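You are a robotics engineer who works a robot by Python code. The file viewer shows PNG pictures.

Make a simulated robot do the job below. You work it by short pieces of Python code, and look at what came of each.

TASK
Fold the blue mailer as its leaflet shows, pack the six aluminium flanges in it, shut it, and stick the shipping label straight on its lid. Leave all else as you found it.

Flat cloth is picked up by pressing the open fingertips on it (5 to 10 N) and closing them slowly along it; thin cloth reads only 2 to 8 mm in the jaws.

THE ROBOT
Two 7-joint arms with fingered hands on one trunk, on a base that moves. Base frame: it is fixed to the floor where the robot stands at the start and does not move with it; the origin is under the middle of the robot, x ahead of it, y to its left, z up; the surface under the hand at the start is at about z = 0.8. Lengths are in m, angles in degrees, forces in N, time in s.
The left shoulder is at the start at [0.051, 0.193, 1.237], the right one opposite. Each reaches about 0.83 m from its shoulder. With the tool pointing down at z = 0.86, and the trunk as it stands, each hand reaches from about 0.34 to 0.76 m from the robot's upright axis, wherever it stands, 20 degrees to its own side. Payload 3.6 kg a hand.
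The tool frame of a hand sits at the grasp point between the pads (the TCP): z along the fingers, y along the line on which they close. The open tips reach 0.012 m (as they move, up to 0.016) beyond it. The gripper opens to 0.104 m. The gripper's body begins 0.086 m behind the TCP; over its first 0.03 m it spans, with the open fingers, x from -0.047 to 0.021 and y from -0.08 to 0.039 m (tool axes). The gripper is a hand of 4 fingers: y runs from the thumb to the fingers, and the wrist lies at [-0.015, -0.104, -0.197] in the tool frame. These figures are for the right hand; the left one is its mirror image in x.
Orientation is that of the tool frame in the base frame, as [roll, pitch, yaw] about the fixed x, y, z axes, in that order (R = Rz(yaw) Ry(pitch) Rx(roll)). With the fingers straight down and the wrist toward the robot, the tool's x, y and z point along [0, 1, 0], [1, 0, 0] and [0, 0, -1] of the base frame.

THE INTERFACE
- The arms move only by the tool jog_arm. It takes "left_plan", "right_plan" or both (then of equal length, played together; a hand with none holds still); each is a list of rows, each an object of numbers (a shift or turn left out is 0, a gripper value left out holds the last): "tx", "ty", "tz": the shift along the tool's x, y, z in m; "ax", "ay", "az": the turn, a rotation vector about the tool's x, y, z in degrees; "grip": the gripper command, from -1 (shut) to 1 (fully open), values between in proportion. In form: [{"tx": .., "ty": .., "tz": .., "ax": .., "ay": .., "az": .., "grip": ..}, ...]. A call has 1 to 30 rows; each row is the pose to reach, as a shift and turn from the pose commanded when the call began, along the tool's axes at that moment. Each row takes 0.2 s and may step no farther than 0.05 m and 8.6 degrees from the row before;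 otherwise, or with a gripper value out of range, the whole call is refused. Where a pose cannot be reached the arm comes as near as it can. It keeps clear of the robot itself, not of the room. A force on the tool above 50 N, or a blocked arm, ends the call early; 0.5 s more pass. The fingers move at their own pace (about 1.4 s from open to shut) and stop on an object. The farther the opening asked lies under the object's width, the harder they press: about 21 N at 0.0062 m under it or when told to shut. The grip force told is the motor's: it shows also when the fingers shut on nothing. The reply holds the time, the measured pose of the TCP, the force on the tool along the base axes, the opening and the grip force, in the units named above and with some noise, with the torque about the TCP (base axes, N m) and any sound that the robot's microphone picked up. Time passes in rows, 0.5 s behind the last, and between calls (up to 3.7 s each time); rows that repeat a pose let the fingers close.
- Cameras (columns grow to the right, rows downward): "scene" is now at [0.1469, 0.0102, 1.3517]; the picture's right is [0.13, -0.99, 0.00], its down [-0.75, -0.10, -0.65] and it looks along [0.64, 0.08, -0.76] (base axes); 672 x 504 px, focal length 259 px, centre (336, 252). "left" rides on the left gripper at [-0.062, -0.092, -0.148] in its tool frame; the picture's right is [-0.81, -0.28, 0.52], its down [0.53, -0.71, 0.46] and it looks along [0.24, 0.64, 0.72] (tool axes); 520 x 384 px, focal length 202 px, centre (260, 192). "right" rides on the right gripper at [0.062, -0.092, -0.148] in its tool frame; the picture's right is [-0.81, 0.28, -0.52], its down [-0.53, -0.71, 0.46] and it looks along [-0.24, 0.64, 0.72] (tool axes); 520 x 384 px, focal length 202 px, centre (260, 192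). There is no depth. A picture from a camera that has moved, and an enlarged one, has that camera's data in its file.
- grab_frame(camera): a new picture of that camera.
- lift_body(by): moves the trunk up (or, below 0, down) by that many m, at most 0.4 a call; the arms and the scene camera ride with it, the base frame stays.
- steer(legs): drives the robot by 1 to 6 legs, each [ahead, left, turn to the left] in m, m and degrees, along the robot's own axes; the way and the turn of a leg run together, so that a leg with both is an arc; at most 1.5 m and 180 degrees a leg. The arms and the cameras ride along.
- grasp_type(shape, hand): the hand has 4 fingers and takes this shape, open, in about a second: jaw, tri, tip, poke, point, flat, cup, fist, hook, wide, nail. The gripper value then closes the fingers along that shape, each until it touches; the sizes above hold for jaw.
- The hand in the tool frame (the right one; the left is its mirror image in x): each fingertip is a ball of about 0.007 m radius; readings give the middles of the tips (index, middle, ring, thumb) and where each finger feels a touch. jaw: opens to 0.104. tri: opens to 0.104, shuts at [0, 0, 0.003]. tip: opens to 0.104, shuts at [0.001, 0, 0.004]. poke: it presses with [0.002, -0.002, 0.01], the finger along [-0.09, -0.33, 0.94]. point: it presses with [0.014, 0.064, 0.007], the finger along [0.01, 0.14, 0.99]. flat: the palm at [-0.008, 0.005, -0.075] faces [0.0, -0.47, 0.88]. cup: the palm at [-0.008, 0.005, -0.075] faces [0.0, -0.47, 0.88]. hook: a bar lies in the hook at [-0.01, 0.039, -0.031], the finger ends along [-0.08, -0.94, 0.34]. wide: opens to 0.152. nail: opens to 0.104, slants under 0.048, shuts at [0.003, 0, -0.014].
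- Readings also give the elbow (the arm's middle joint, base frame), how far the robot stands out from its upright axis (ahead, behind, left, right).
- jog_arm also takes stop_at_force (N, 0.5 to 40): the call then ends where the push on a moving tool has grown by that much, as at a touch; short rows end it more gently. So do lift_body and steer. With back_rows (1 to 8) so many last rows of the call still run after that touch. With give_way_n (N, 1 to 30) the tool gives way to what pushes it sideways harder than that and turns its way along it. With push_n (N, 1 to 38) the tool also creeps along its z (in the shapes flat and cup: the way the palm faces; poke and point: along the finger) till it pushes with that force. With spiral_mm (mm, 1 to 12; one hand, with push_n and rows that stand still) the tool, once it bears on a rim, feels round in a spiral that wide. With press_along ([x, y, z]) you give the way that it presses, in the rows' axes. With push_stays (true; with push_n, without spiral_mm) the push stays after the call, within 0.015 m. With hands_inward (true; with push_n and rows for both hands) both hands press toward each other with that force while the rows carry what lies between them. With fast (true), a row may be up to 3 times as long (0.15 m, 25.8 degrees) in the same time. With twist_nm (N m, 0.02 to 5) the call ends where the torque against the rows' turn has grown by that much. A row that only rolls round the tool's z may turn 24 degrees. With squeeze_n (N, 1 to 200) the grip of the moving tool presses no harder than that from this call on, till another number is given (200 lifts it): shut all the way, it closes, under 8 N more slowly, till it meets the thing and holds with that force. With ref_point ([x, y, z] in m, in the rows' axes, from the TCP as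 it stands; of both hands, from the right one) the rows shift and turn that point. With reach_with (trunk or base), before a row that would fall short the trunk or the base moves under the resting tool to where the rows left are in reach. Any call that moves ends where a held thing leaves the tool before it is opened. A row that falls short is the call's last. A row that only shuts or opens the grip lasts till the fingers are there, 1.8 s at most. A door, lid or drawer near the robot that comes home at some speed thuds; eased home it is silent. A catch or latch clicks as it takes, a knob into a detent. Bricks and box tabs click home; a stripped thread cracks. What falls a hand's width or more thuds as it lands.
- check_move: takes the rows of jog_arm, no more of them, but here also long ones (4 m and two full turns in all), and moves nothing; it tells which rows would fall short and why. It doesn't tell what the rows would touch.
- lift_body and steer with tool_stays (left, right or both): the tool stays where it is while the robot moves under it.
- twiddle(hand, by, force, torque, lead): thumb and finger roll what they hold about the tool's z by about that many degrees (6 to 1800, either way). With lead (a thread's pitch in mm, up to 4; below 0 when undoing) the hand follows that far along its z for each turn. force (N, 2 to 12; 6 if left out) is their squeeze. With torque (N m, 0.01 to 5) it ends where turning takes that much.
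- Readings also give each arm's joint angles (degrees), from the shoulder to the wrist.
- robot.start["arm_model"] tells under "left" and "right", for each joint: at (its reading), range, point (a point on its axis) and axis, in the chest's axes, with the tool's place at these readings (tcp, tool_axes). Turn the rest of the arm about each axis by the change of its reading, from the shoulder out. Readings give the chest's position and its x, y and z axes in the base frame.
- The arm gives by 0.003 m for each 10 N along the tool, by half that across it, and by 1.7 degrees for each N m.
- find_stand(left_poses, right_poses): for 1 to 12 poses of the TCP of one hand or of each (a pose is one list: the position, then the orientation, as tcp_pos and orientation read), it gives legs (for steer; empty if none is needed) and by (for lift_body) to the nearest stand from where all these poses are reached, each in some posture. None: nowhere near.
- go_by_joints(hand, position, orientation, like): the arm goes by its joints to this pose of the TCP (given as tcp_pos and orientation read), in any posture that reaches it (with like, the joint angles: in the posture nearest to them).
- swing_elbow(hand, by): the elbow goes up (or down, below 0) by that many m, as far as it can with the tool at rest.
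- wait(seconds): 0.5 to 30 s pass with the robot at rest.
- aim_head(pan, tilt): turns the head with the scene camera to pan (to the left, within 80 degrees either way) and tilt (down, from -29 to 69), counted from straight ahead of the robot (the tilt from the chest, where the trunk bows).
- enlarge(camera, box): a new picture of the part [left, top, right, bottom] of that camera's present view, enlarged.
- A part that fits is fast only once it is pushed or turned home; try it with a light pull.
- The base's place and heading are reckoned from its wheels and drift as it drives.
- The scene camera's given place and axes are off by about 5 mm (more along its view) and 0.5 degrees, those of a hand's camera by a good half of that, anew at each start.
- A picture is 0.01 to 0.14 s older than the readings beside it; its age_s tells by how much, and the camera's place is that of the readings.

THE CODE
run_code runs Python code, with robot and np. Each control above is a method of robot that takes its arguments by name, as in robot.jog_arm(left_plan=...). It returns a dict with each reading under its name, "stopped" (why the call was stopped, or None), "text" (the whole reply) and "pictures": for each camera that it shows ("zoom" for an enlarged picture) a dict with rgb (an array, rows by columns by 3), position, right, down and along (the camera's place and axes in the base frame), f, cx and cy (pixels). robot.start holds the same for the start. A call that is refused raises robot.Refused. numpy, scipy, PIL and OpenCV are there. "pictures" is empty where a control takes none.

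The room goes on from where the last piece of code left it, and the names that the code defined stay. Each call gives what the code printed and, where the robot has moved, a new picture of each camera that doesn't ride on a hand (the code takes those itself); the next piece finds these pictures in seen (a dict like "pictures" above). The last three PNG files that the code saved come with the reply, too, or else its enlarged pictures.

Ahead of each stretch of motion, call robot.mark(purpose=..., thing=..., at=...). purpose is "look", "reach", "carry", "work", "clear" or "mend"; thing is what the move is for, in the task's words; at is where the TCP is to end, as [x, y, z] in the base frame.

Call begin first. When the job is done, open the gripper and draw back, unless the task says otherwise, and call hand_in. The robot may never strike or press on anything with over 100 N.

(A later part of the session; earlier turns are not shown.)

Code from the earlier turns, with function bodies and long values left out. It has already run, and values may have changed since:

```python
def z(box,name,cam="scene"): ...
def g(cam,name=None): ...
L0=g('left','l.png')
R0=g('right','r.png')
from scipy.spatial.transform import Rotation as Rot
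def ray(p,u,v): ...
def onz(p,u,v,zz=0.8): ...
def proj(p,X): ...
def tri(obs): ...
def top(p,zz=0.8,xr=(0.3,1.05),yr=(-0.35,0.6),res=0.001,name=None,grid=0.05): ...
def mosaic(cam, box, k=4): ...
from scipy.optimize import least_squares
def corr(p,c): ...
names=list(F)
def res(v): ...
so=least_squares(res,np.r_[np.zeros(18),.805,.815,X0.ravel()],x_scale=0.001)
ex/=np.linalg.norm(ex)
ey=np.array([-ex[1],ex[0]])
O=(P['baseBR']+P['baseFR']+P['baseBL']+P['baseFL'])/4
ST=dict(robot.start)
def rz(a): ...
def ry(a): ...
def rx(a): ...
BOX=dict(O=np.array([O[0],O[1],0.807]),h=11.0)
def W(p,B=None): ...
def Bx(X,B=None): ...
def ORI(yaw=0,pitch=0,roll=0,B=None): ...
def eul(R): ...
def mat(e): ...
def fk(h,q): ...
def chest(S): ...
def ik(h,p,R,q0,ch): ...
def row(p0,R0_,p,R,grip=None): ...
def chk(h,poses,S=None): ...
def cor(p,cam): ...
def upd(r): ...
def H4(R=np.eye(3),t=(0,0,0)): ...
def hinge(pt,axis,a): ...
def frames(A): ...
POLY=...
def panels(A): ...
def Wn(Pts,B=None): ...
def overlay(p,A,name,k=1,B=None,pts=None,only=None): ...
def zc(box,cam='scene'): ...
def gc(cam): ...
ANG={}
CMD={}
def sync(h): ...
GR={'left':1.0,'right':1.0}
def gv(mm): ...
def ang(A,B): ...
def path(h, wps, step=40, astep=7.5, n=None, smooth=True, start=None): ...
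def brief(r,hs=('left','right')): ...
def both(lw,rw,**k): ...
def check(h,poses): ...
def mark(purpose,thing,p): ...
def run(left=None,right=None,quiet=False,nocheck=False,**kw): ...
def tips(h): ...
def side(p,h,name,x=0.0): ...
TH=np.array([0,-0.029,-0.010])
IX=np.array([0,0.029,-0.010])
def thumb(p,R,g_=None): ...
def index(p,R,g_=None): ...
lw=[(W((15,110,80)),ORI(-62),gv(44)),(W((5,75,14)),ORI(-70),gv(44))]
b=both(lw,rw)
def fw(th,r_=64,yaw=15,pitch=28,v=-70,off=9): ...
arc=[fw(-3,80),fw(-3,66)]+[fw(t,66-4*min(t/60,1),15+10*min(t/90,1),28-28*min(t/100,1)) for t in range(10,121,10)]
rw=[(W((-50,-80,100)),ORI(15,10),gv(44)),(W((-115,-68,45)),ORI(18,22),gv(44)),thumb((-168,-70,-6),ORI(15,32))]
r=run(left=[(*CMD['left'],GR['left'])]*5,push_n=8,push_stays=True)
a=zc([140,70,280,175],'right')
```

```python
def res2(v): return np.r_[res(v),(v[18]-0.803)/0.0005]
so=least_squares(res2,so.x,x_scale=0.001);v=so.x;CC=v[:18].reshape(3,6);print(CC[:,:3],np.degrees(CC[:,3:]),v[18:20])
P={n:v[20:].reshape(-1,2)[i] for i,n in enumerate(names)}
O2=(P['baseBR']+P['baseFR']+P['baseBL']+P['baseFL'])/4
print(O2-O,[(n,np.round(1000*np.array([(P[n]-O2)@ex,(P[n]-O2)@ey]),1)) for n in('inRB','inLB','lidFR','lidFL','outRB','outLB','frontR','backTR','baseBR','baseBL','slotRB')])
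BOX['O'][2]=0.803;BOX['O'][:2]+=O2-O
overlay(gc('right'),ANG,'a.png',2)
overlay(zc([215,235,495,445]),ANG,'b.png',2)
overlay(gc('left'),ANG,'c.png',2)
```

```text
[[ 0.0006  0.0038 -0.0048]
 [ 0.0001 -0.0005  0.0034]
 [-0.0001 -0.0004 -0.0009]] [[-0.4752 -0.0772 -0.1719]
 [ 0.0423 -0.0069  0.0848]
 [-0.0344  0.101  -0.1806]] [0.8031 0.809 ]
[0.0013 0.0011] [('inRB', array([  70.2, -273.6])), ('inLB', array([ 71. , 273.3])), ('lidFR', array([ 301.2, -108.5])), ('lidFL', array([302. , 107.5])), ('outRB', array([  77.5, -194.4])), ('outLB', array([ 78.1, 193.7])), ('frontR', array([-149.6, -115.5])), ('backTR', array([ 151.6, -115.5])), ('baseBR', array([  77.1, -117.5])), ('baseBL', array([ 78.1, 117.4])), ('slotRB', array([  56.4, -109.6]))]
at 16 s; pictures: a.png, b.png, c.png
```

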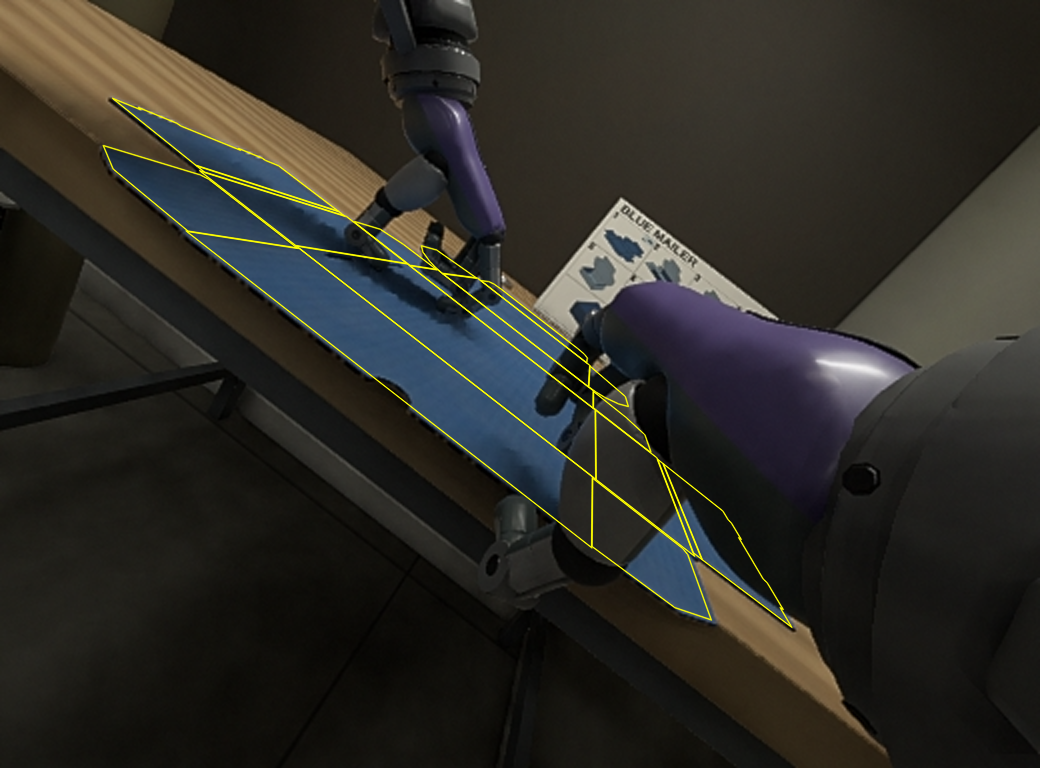

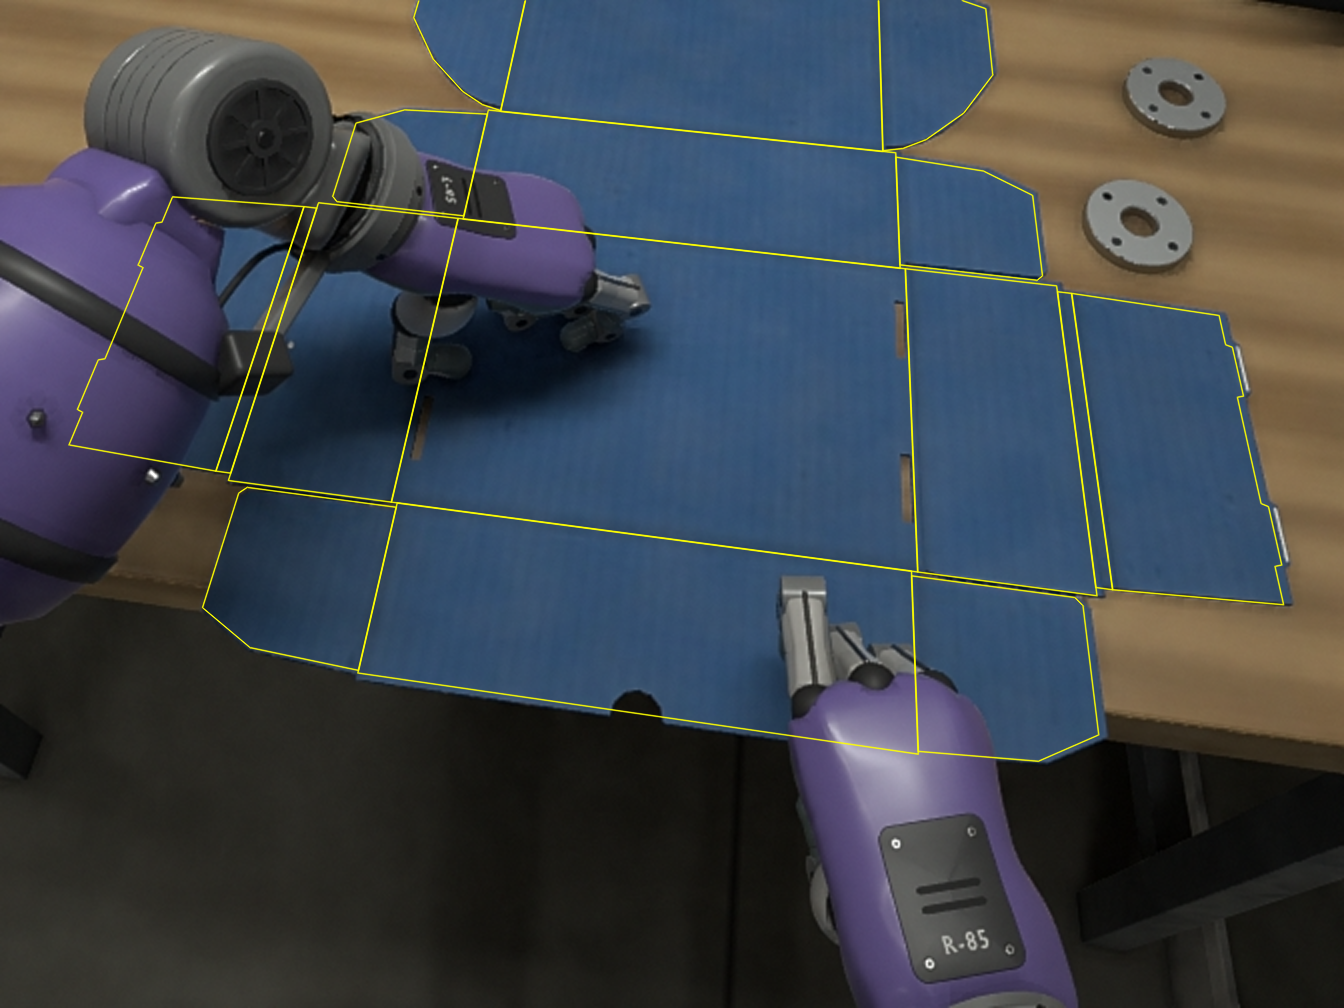

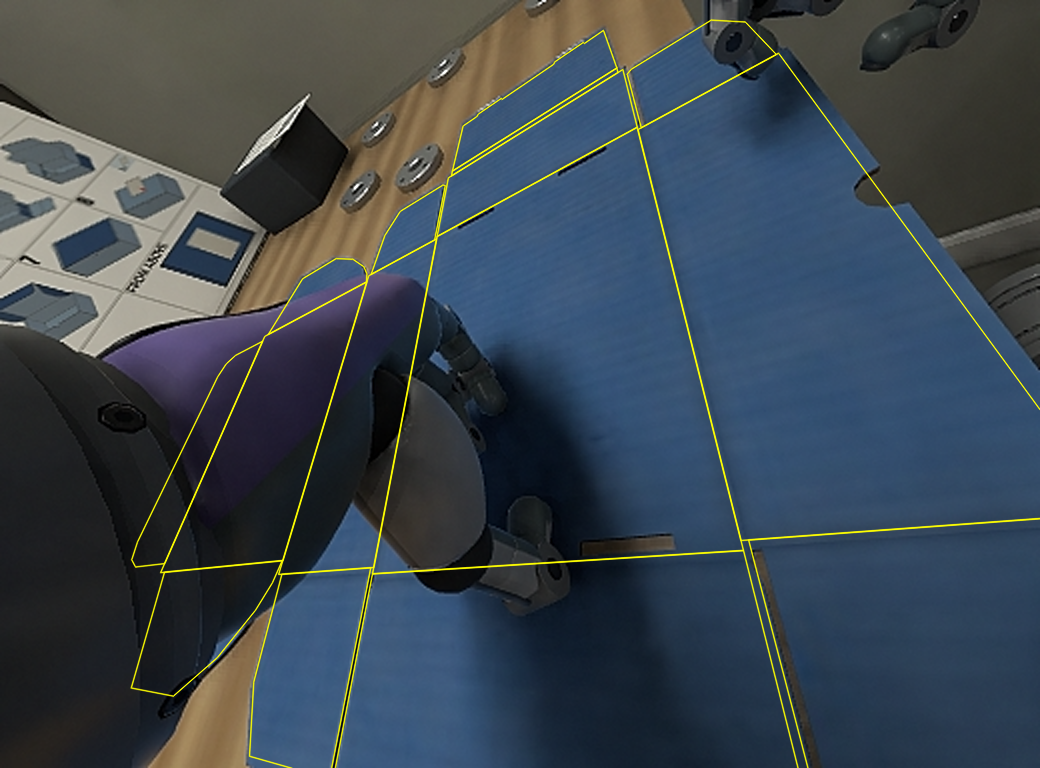

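```python
BOX['O']=W((-1.2,-0.7,0))
SC=1.009
POLY['f']=[(-77,-114),(-150.5,-114),(-150.5,114),(-77,114)]
def panels(A):
    T=frames(A)
    return {k:SC*(np.c_[np.array(POLY[k],float),np.zeros(len(POLY[k])),np.ones(len(POLY[k]))]@T[k].T)[:,:3] for k in POLY}
TH=np.array([0.0015,-0.0298,-0.015]);IX=np.array([0.001,0.0287,-0.0142])
def mir(h,x): return x*np.array([-1,1,1]) if h=='left' else x
def thumb(p,R,g_=None,h='right'): return (W(p)-R@mir(h,TH),R,g_)
def index(p,R,g_=None,h='right'): return (W(p)-R@mir(h,IX),R,g_)
def fw(th,r_=64,yaw=15,pitch=28,v=-70,off=8.5):
    t=np.radians(th);return thumb((-77.7-r_*np.cos(t)-off*np.sin(t),v,-1+r_*np.sin(t)-off*np.cos(t)),ORI(yaw,pitch))
arc=[fw(-3,82,15,32),fw(-3,66,15,32)]+[fw(t,66-3*min(t/60,1),15+10*min(t/90,1),32-32*min(t/100,1)) for t in range(10,121,10)]
pa=path('right',arc,step=12)
mark('work','blue mailer front wall',arc[-1][0])
r=run(right=pa+[pa[-1]]*3)
print(r['text'])
overlay(gc('left'),{'f':120},'a.png',2)
overlay(zc([215,235,495,445]),{'f':120},'b.png',2)
```

```text
> right joints allow a turn about the tool's z of: [90.0, -230.0]
right B [-26.6 -59.7  43.2] F [-1.  -1.6 -0.9] w 0.0439 gf 0.0 err [-0.7 -1.   0.4] 0.5 elb [-282. -342.  169.] {'mean force': [-1.25, -2.42, -2.38], 'touch': [None, None, None, [0.0004, -0.0241, -0.0172]]}
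t: 19.7
left_tcp_pos: [0.4708, 0.2568, 0.7974]
left_orientation: [180.0, 0.1, 31.2]
left_contact_force: [-0.3, 1.9, 7.4]
left_mean force: [0.67, 1.25, 6.9]
left_still pressing with: 8
left_ft_torque: [-0.08, 0.02, -0.01]
left_grip_width: 0.0449
left_finger_force: 0.0
left_shape: nail
left_fingertips: [[-0.0013, 0.0289, -0.0141], [0.0089, -0.0042, -0.0472], [0.025, -0.0075, -0.0556], [-0.0008, -0.03, -0.0149]]
left_touch: [[-0.0047, 0.0258, -0.0062], -, -, [0.0027, -0.0246, -0.0059]]
left_joint angles: [31.7, 17.4, -18.6, 100.7, 47.7, -79.4, -47.4]
left_elbow: [0.1462, 0.3957, 0.947]
right_tcp_pos: [0.466, 0.1203, 0.8462]
right_orientation: [179.9, 0.0, 126.5]
right_contact_force: [-0.7, -1.8, -0.9]
right_mean force: [-1.25, -2.42, -2.38]
right_ft_torque: [0.04, -0.04, -0.02]
right_grip_width: 0.0439
right_finger_force: 0.0
right_shape: nail
right_fingertips: [[0.001, 0.0287, -0.0142], [-0.009, -0.0035, -0.0468], [-0.0255, -0.007, -0.0563], [0.0016, -0.0298, -0.0151]]
right_touch: [-, -, -, [0.0004, -0.0241, -0.0172]]
right_joint angles: [34.4, 31.6, -44.1, 125.3, 15.1, -76.7, 30.0]
right_elbow: [0.2689, -0.2058, 0.9724]
right joints allow a turn about the tool's z of: [90.0, -230.0]
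trunk travel left (down, up): [-0.465, 0.072]
robot x, y, heading: [0.0718, 0.0988, 11.3]
stands out: [0.477, 0.26, 0.344, 0.413]
chest position: [0.1011, 0.1067, 1.2436]
chest axes: [[0.915, 0.1795, -0.3614], [-0.1924, 0.9813, 0.0001], [0.3547, 0.0695, 0.9324]]
head pan, tilt: [7.3, 49.4]
at 20 s; pictures: scene, a.png, b.png
```

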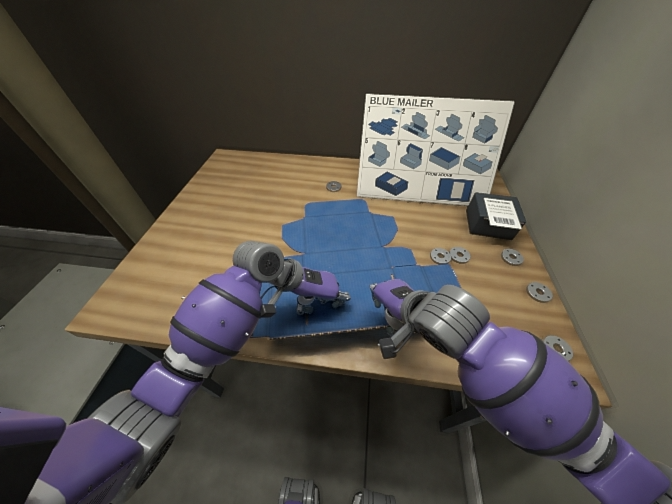

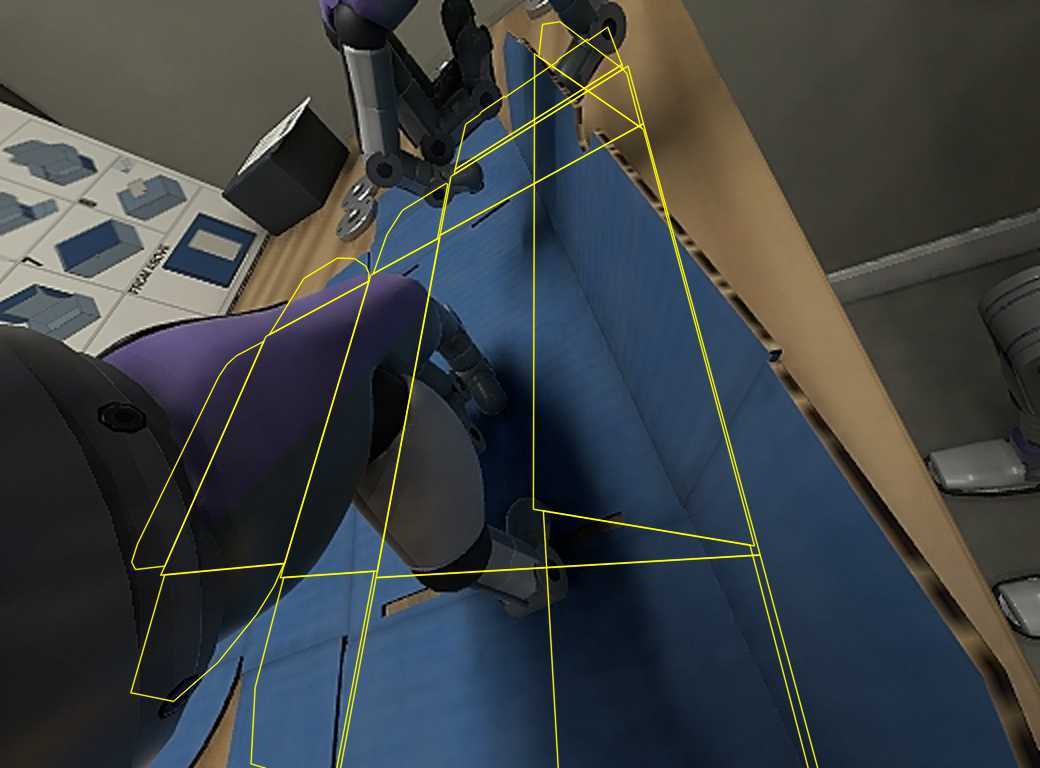

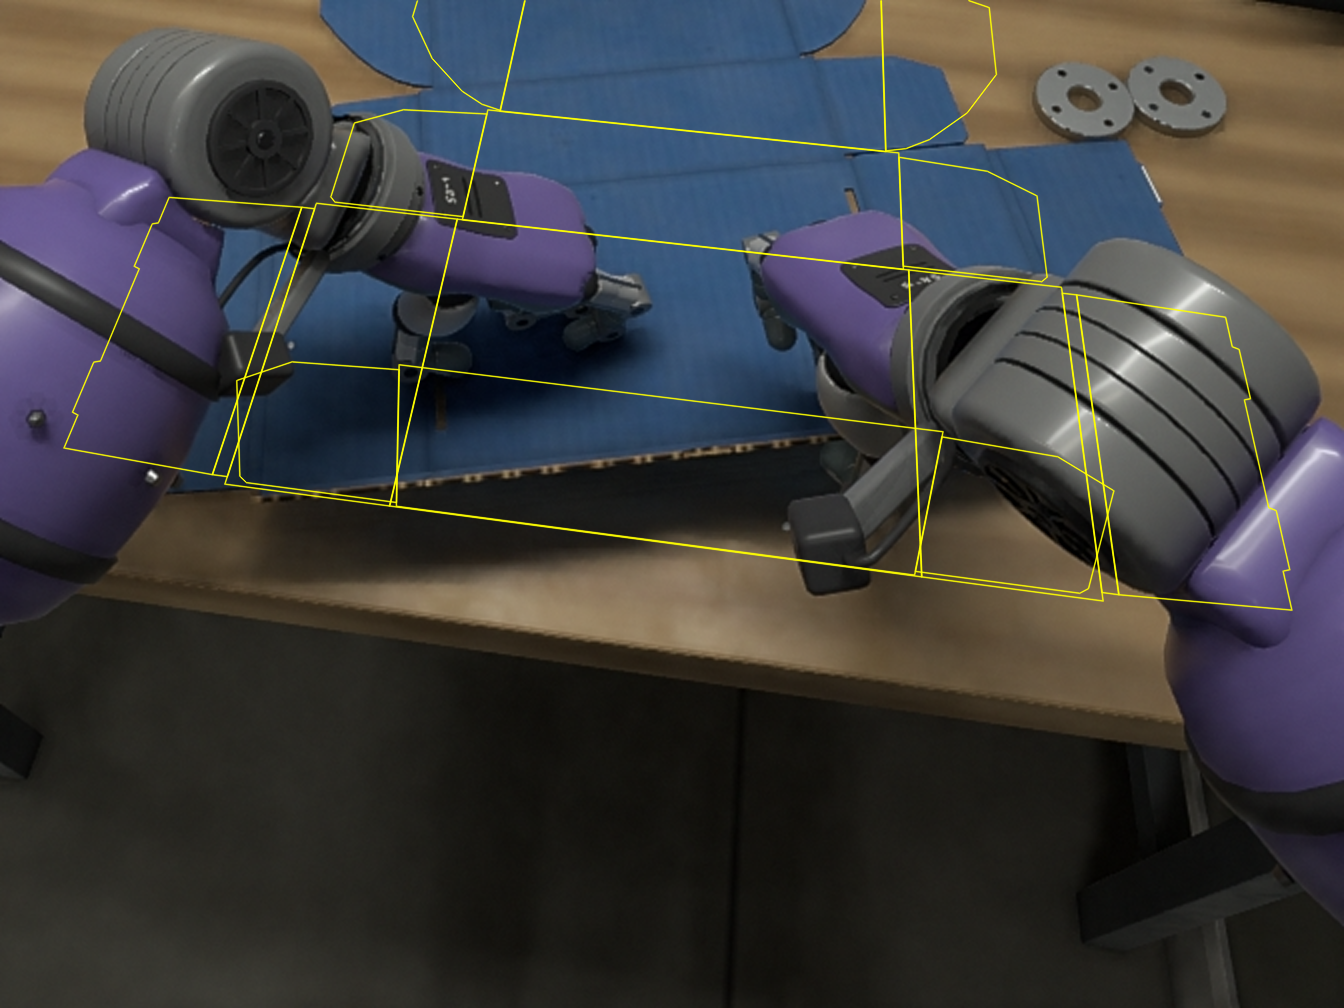

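```python
def fit(obs,free,A=None,pose=True,apply=True,k=2):
    A=dict(ANG if A is None else A)
    def mk(x):
        B=dict(O=BOX['O']+np.r_[x[:2]/1000,0],h=BOX['h']+x[2]) if pose else BOX
        a=dict(A);a.update({n:x[3+i] for i,n in enumerate(free)});return B,a
    def f(x):
        B,a=mk(x);T=frames(a);r=[]
        for p,pn,uv,px in obs:
            X=W(SC*(T[pn]@np.array([uv[0],uv[1],0,1.]))[:3],B)
            r+=list((proj(p,X)-np.array(px)/k)*1000*((X-p['position'])@p['along'])/p['f'])
        return np.r_[r,x[:3]*1e-3,(x[3:]-np.array([A.get(n,0) for n in free]))*1e-2]
    s=least_squares(f,np.r_[0,0,0,[A.get(n,0) for n in free]].astype(float))
    B,a=mk(s.x);print('shift',np.round(Bx(B['O']),1),'h',round(B['h'],2),{n:round(a[n],1) for n in free},'res mm',np.round(s.fun[:2*len(obs)],1))
    if apply: BOX.update(B);ANG.update(a)
    return B,a
TAB=dict(O=BOX['O'].copy(),h=11.0)
Zs=zc([215,235,495,445]);Lc=gc('left')
fit([(Zs,'l',(151.5,-107),(803,55)),(Zs,'eBR',(132.4,-186),(945,67)),(Zs,'sR',(77,-192.5),(985,143)),(Zs,'iR',(70.3,-271),(1127,141)),(Zs,'base',(56,-108.7),(845,190)),(Zs,'l',(152,107),(432,85)),
 (Lc,'f',(-150.5,114),(775,357)),(Lc,'f',(-77,114),(685,503)),(Lc,'f',(-150.5,11),(597,133))],['f'],A={'f':80})
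overlay(Lc,ANG,'a.png',2);overlay(zc([200,180,500,405]),ANG,'b.png',2);overlay(gc('right'),ANG,'c.png',2)
print(Bx(tips('left')),Bx(tips('right')))
```

```text
shift [43.4  7.7  0. ] h 24.83 {'f': np.float64(63.4)} res mm [-0.8  0.4 -1.1  1.3 -0.3  0.7 -0.2  0.3 -0.3 -0.5  1.   0.3 -0.6 -1.3 -1.6  0.4  0.2 -0.7]
[[-20.4139  44.2005   8.5022]
 [-13.8912  78.2341  41.5844]
 [  1.7579  83.3014  49.9563]
 [-26.4494 102.7926   9.3014]] [[ -56.1507  -42.0221   57.4501]
 [ -85.7183  -58.3395   89.9938]
 [ -85.825   -75.2098   99.4877]
 [-113.5645  -53.2667   58.248 ]]
at 20 s; pictures: a.png, b.png, c.png
```

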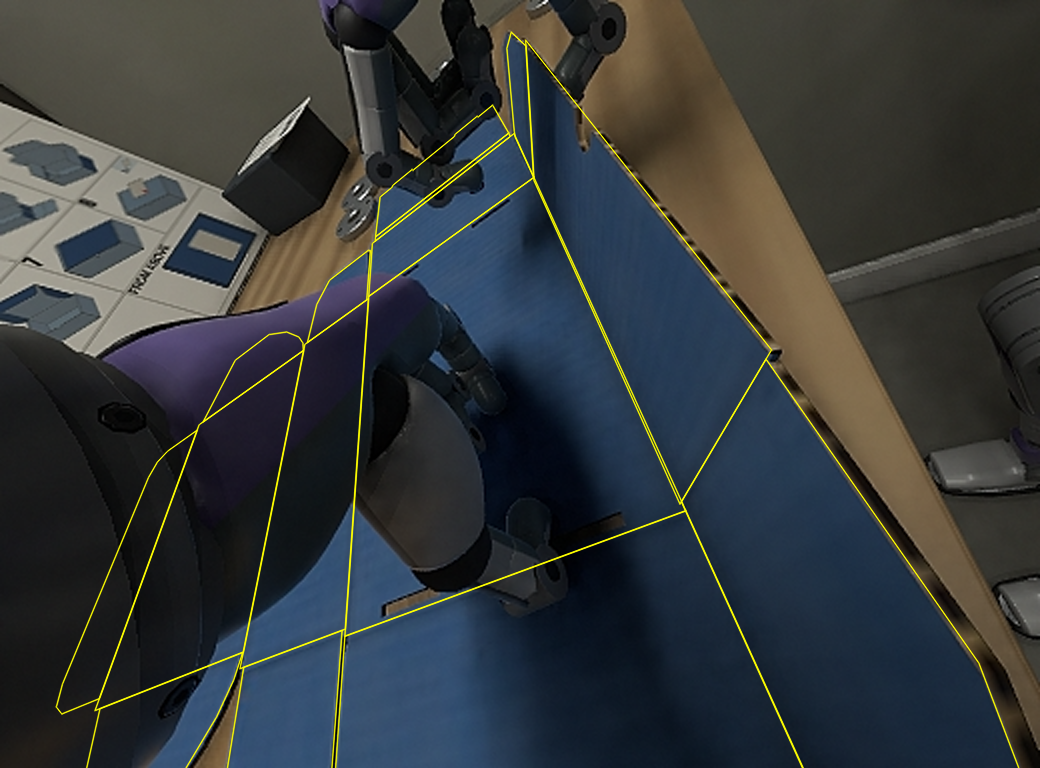

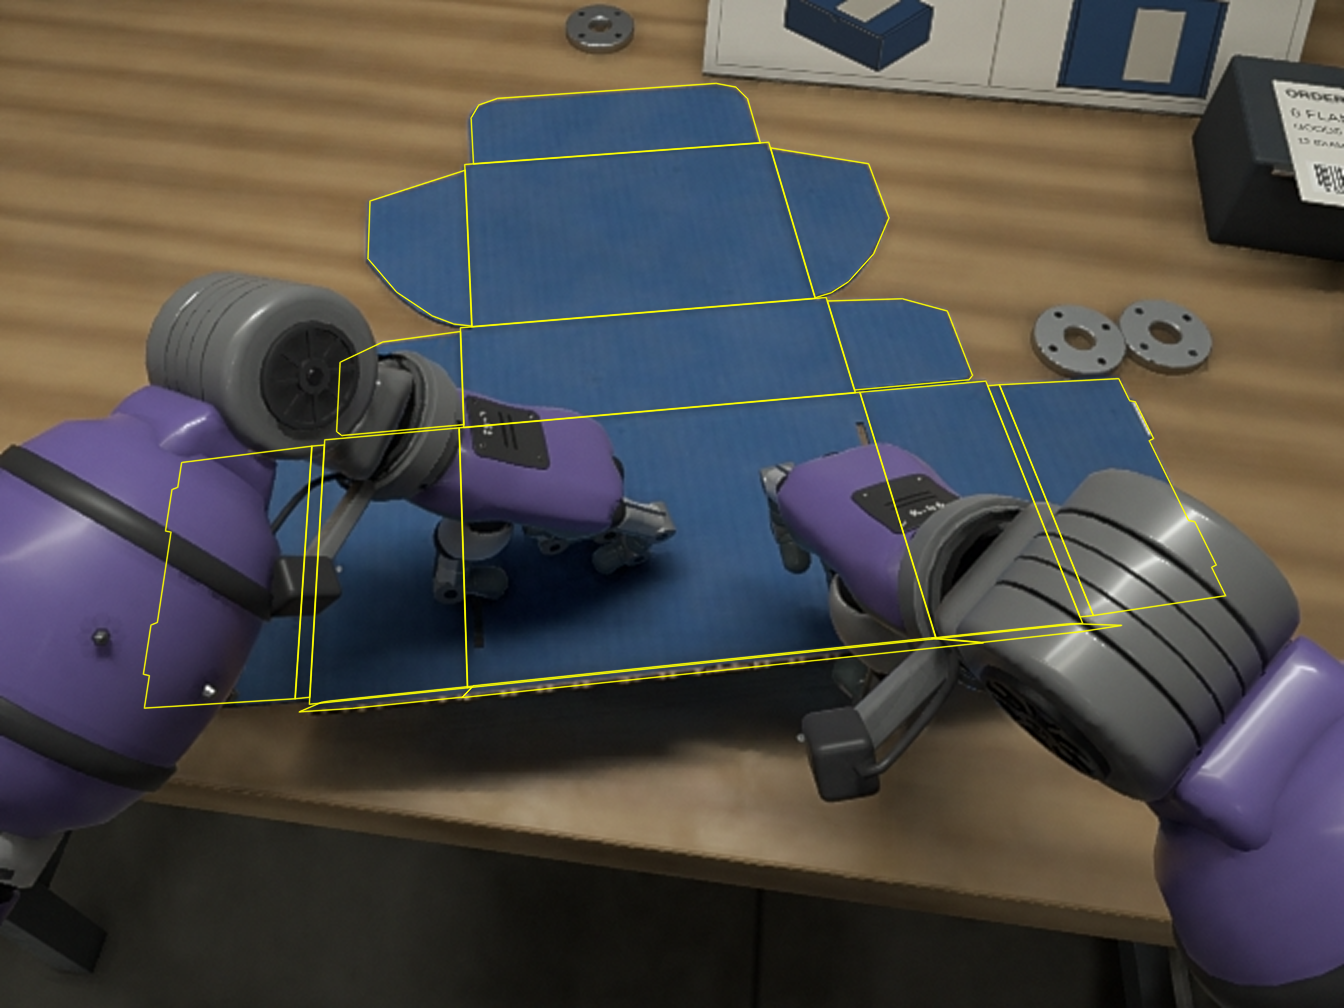

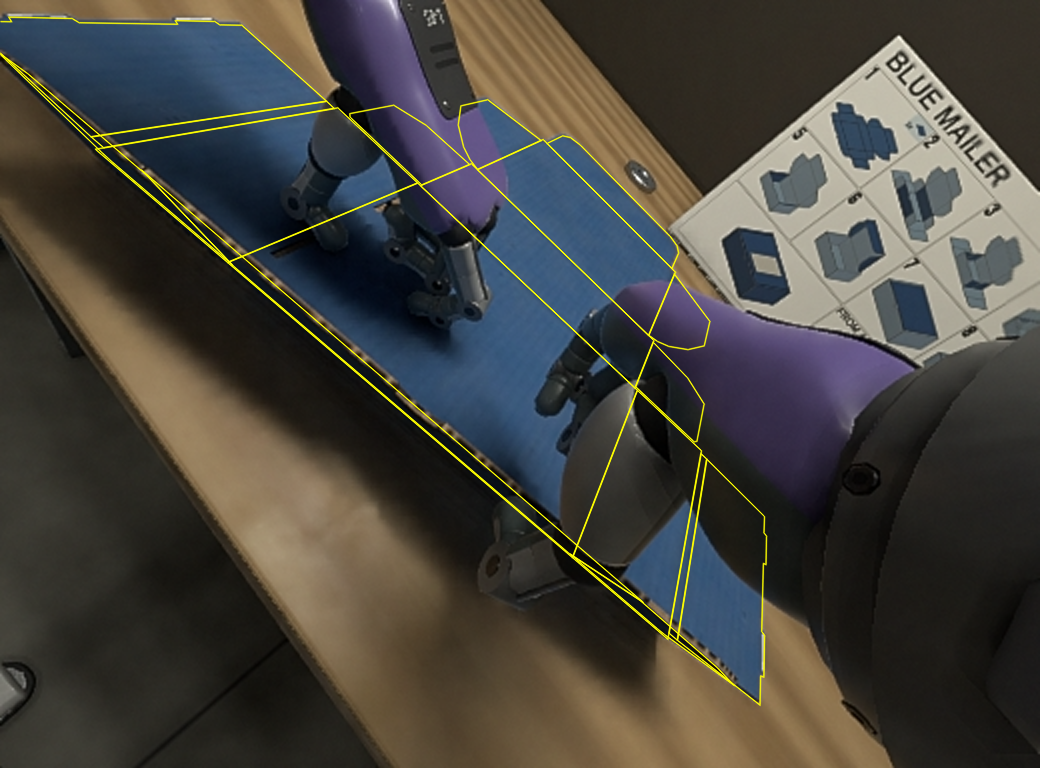

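```python
y0=25-13.83
arc=[fw(t,64,y0,pp,v=-60) for t,pp in((55,6),(40,15),(22,24))]
mark('mend','blue mailer',arc[-1][0])
r=run(right=path('right',arc,step=15))
sync('left')
p0,R0l=CMD['left']
lw=[(p0+[0,0,0.012],R0l,gv(55)),(W((-12,50,18)),ORI(-88),1.0),(W((-10,42,17)),ORI(-90),1.0)]
pa=path('left',lw,step=10)
r=run(left=pa+[pa[-1]]*1)
print(ST['left_fingertips'])
Lc=gc('left');Rc=gc('right')
overlay(Lc,{'f':30},'a.png',2);overlay(zc([200,180,500,405]),{'f':30},'b.png',2);overlay(Rc,{'f':30},'c.png',2)
```

```text
> right joints allow a turn about the tool's z of: [40.0, -90.0]
right B [-109.3  -55.1   14.8] F [-0.   0.7  0.4] w 0.0439 gf 0.0 err [-2.1 -0.1  1.3] 0.4 elb [-520. -262.  176.] {}
  > left joints allow a turn about the tool's z of: [150.0, -70.0]
left B [-10.1  44.7  12.4] F [-0.3  0.7 -1. ] w 0.097 gf 0.0 err [-0.1  2.7 -4.6] 0.6 elb [-225.  313.  152.] {}
[[-0.001, 0.0563, 0.0027], [0.0089, -0.0042, -0.0472], [0.025, -0.0075, -0.0556], [-0.0004, -0.0598, 0.0008]]
at 24 s; pictures: scene, a.png, b.png, c.png
```

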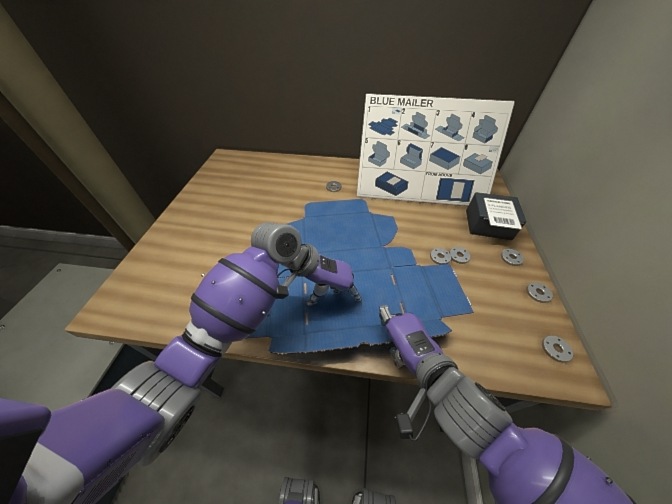

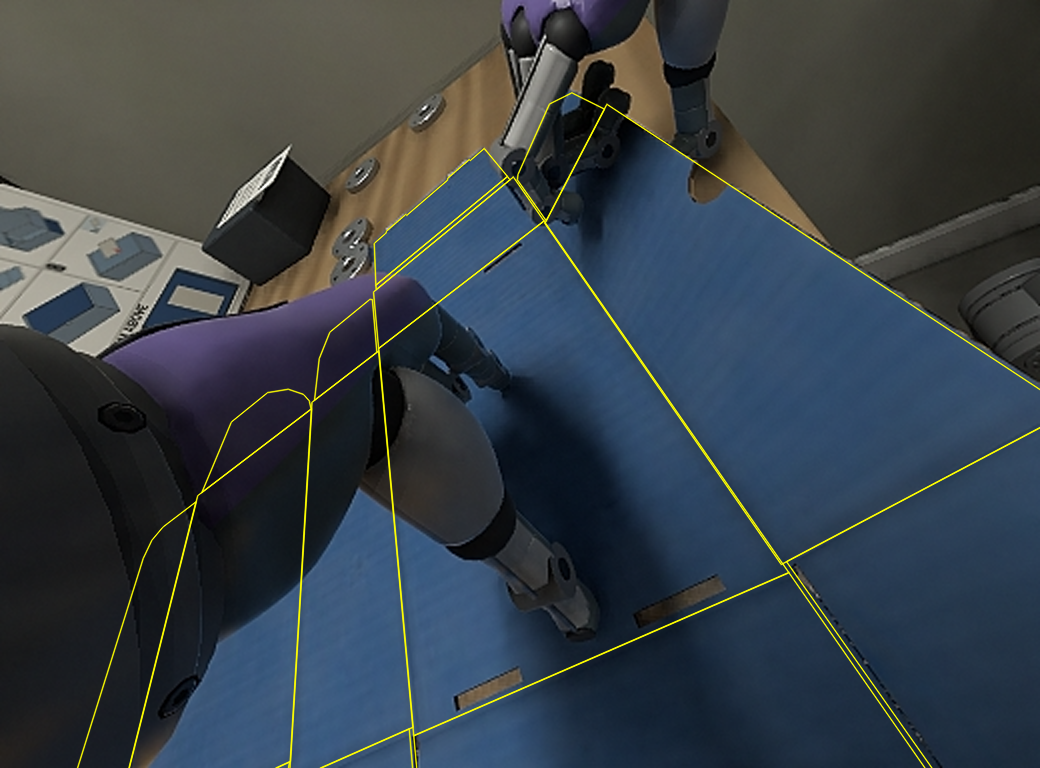

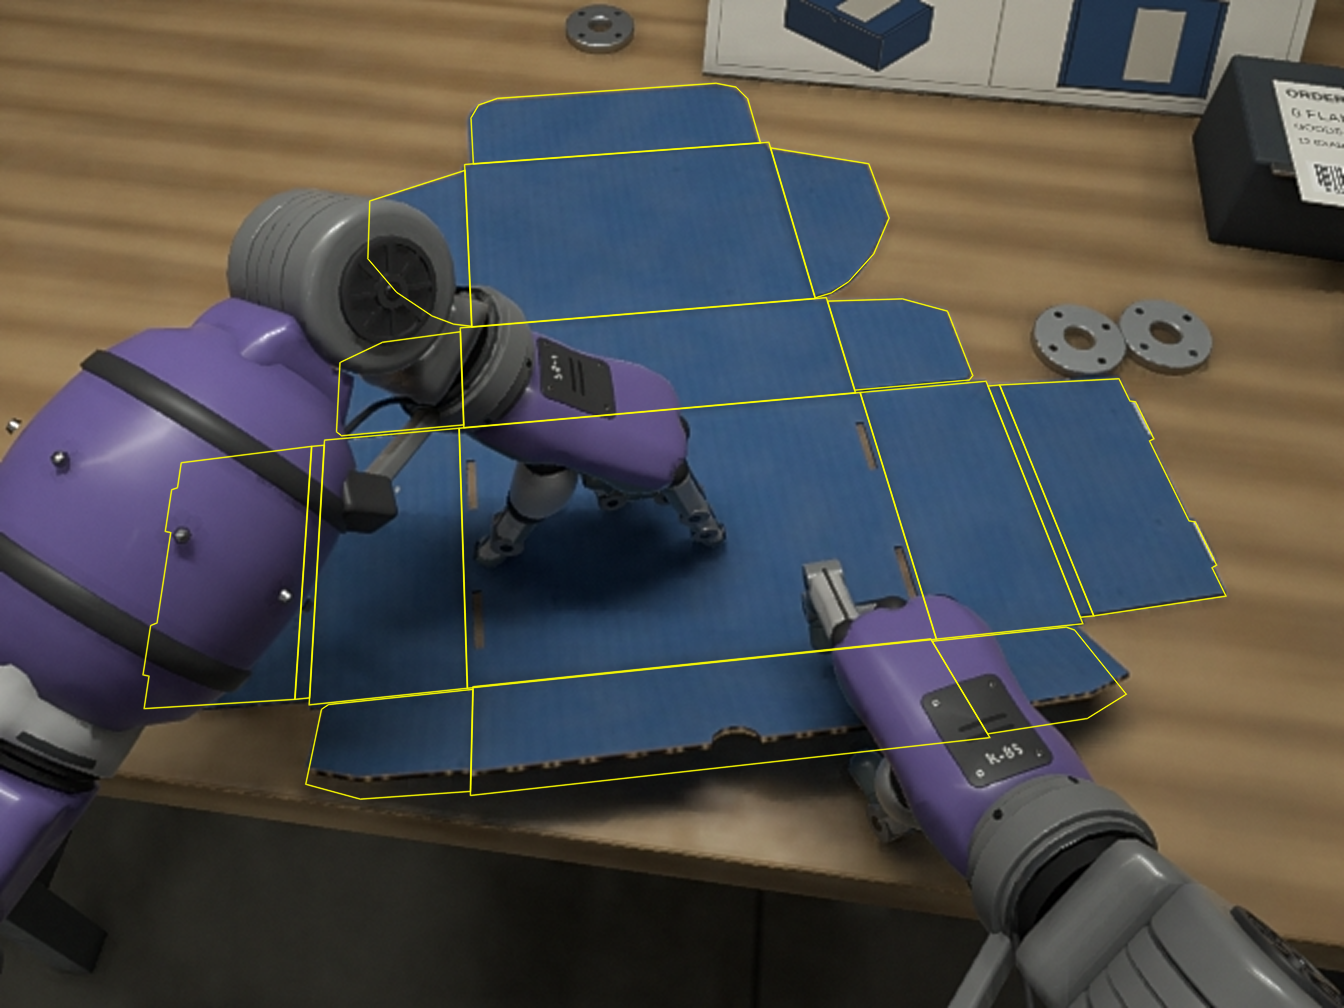

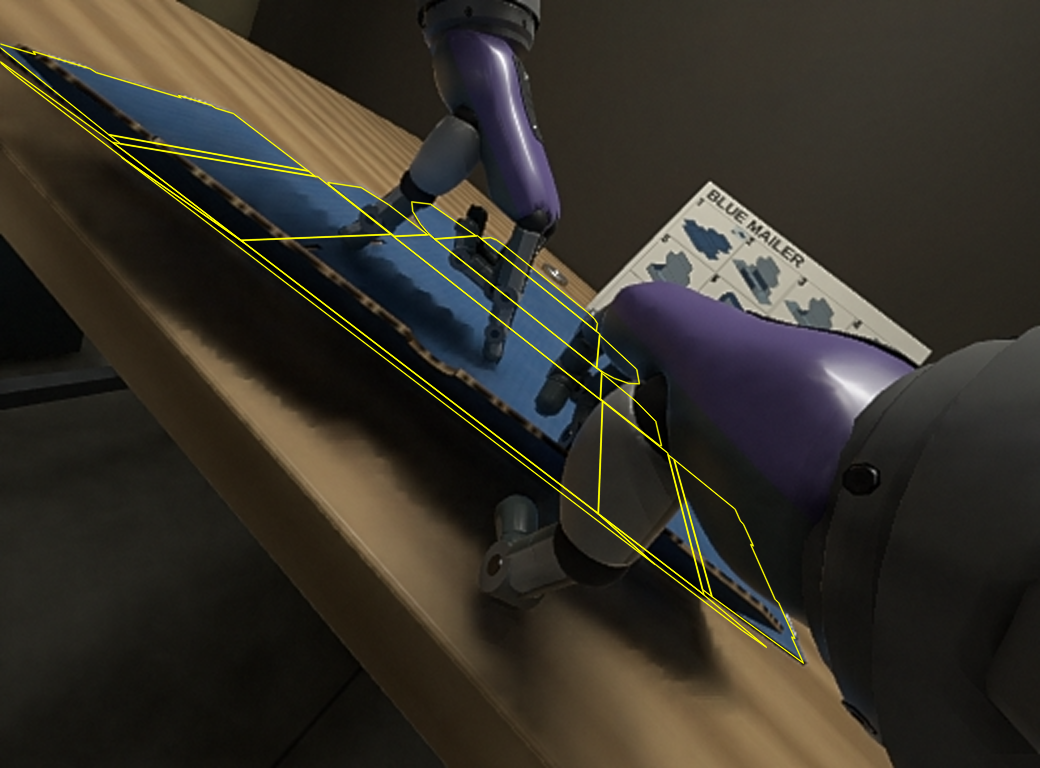

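```python
Zs=zc([200,180,500,405])
fit([(Zs,'f',(-150.5,114),(472,772)),(Rc,'f',(-150.5,11),(440,366)),(Zs,'f',(-150.5,11),(712,742))],['f'],A={'f':45},pose=False)
r=robot.grab_frame(camera='left');print(r['text'][:600])
def pose_now(h):
    p=robot.grab_frame(camera=h)['pictures'][h]
    p0={'left':L0,'right':R0}[h];S_=robot.start
    Rt0=mat(S_[h+'_orientation']);C0=np.stack([p0['right'],p0['down'],p0['along']],1);C=np.stack([p['right'],p['down'],p['along']],1)
    Rt=Rot.from_matrix(C@C0.T@Rt0).as_matrix()
    return p['position']-Rt@(Rt0.T@(p0['position']-np.array(S_[h+'_tcp_pos']))),Rt
for h in('left','right'):
    for i in range(3):
        a,b_=pose_now(h);print(h,np.round(Bx(a),1),np.round(Bx(CMD[h][0]),1),round(ang(b_,CMD[h][1]),2))
```

```text
shift [0. 0. 0.] h 24.83 {'f': np.float64(39.0)} res mm [ -1.8   0.  -14.7 -13.9  -1.7   1.6]
taken
left [-10.2  42.9  13.4] [-10.  42.  17.] 0.56
left [-10.2  42.9  13.4] [-10.  42.  17.] 0.56
left [-10.2  42.9  13.4] [-10.  42.  17.] 0.57
right [-108.2  -57.3   15.5] [-107.2  -55.    13.5] 0.46
right [-108.2  -57.3   15.5] [-107.2  -55.    13.5] 0.46
right [-108.2  -57.3   15.5] [-107.2  -55.    13.5] 0.46
at 26 s; pictures: 141_zoom.png
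```

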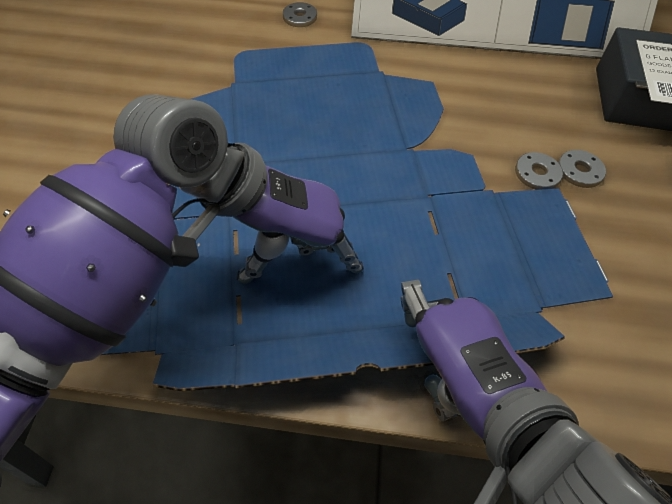

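```python
def fsync(*hs):
    for h in hs: CMD[h]=list(pose_now(h))
fsync('left','right');ANG['f']=41
mark('mend','blue mailer',W((-10,42,11),TAB))
r=run(left=[(*CMD['left'],1.0)]*4,push_n=10)
print(ST['left_fingertips'])
def carry(h,B0,B1,n):
    p,R=CMD[h];loc=Bx(p,B0);out=[]
    for t in np.linspace(0,1,n+1)[1:]:
        t=t*t*(3-2*t)
        B=dict(O=B0['O']*(1-t)+B1['O']*t,h=B0['h']*(1-t)+B1['h']*t)
        out.append((W(loc,B),rz(B['h']-B0['h'])@R,GR[h]))
    return out
B1=dict(O=W((-5,5,0),TAB),h=11.0)
r=run(left=carry('left',BOX,B1,8),right=carry('right',BOX,B1,8))
BOX.update(B1)
Zs=zc([200,180,500,405]);Lc=gc('left');Rc=gc('right')
overlay(Lc,ANG,'a.png',2);overlay(Zs,ANG,'b.png',2)
```

```text
> left joints allow a turn about the tool's z of: [150.0, -70.0]
left B [-9.7 43.3  7.1] F [-1.7  2.7 10.3] w 0.1017 gf 0.1 err [-0.3  0.4  3.1] 0.0 elb [-226.  316.  152.] {'mean force': [-0.99, 1.26, 6.62], 'touch': [[-0.0002, 0.0578, 0.0072], None, None, [-0.0004, -0.0604, 0.0069]]}
[[0.0001, 0.0578, 0.0022], [0.0089, -0.0042, -0.0472], [0.025, -0.0075, -0.0556], [-0.0004, -0.0598, 0.0008]]
  > left joints allow a turn about the tool's z of: [160.0, -70.0]
  > right joints allow a turn about the tool's z of: [0.0, -310.0]
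left B [-44.7  51.7   6.1] F [ 2.  -1.2  7.5] w 0.0942 gf 0.1 err [ 1.8 -1.1  2.1] 0.7 elb [-231.  330.  153.] {'touch': [[-0.0007, 0.0613, 0.0075], None, None, [-0.0005, -0.0638, 0.0051]]}
right B [-167.   -20.5   14. ] F [-0.1 -0.6  1. ] w 0.0442 gf 0.1 err [-0.6  0.3 -1.5] 0.3 elb [-585. -186.  164.] {'touch': [[-0.0035, 0.0245, -0.0071], None, None, None]}
at 32 s; pictures: scene, a.png, b.png
```

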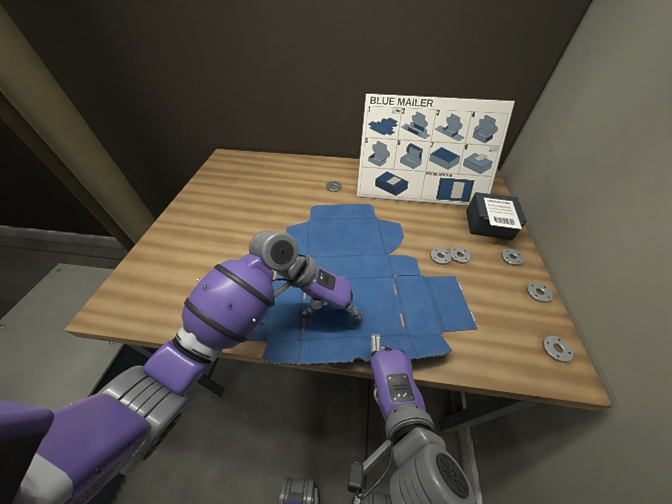

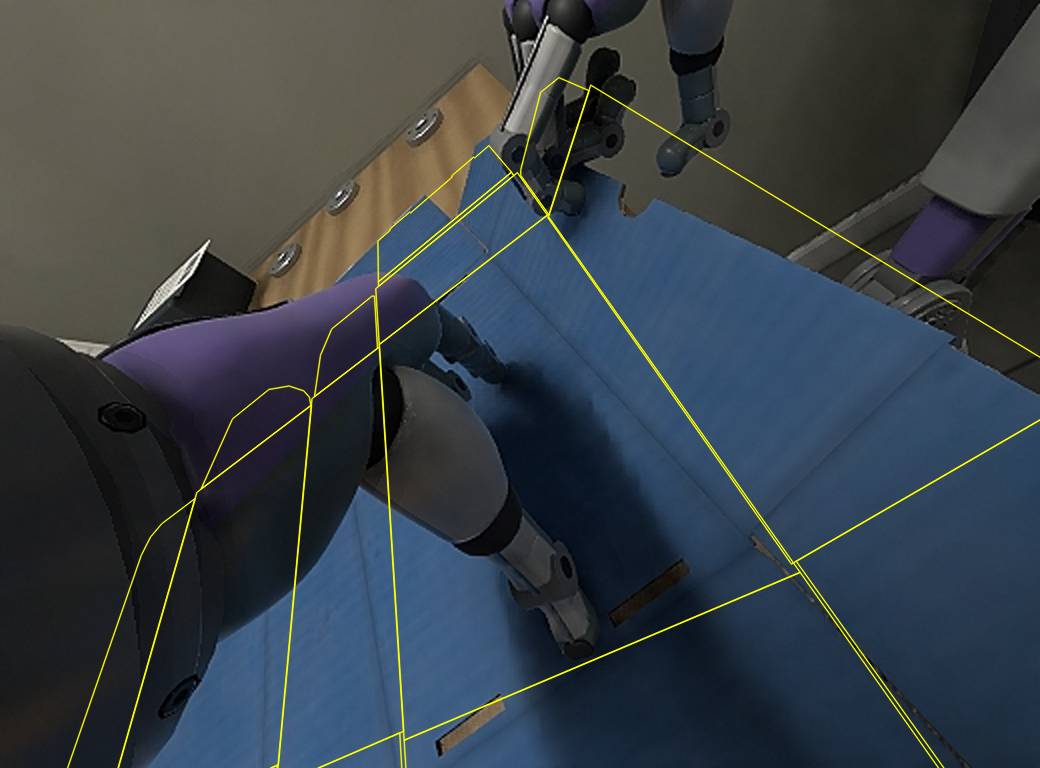

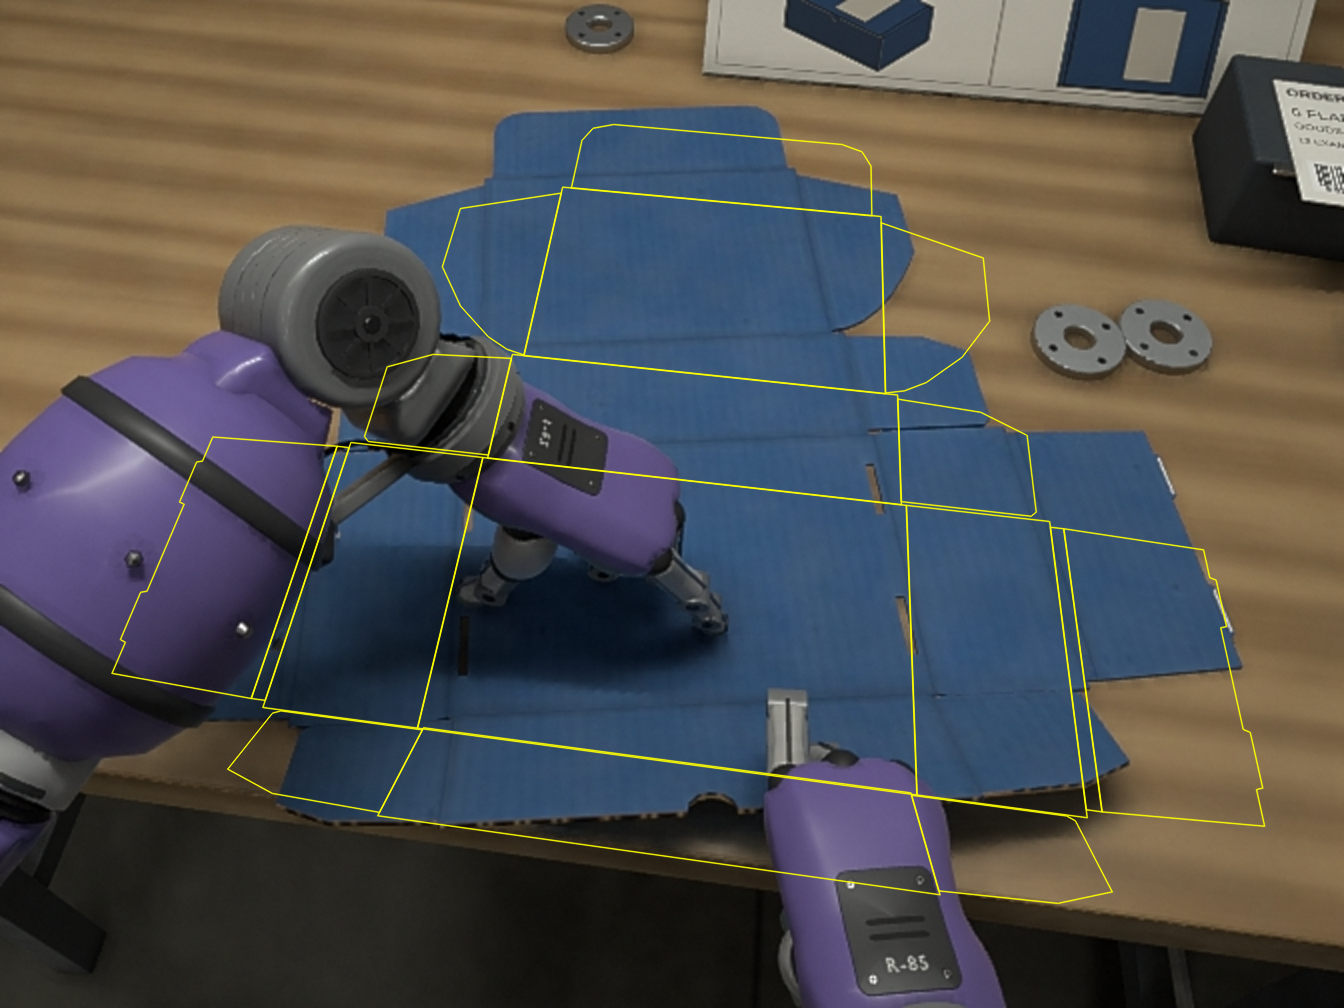

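```python
fit([(Zs,'l',(151.5,-107),(833,333)),(Zs,'eBR',(132.4,-186),(968,357)),(Zs,'l',(299,-107),(793,169)),(Zs,'iR',(70.3,-271),(1143,432)),(Zs,'iR',(-70.3,-271),(1242,667)),(Zs,'base',(56,-108.7),(865,465)),(Zs,'l',(299,107),(486,179)),(Zs,'wL',(269.5,171.5),(387,211)),
 (Lc,'f',(-150.5,114),(955,338)),(Lc,'f',(-77,114),(752,533)),(Lc,'f',(-150.5,11),(657,199)),(Zs,'f',(-150.5,114),(437,822))],['f'],A={'f':30})
print(Bx(BOX['O'],TAB));print(Bx(tips('left')),Bx(tips('right')))
overlay(Zs,ANG,'b.png',2)
```

```text
shift [25.3  3.3  0. ] h 21.18 {'f': np.float64(33.9)} res mm [-1.   0.4 -0.2 -2.1  1.6 -0.1 -0.3  1.1 -0.8  2.  -0.9  0.6 -1.1 -0.4 -0.4  0.4 -1.5 -1.  -1.9  0.3 -0.7 -0.2 -0.9  1.4]
[20.2717  8.2861  0.    ]
[[-35.1846 -13.9895   4.2141]
 [-15.8115  47.1537  53.277 ]
 [  0.6121  47.7736  61.676 ]
 [-14.7778 107.4374   7.0392]] [[-122.175   -34.3503   38.5024]
 [-164.53    -45.1789   55.4846]
 [-171.2172  -61.8126   62.7888]
 [-176.1439  -34.8036   15.9067]]
at 32 s; pictures: b.png
```

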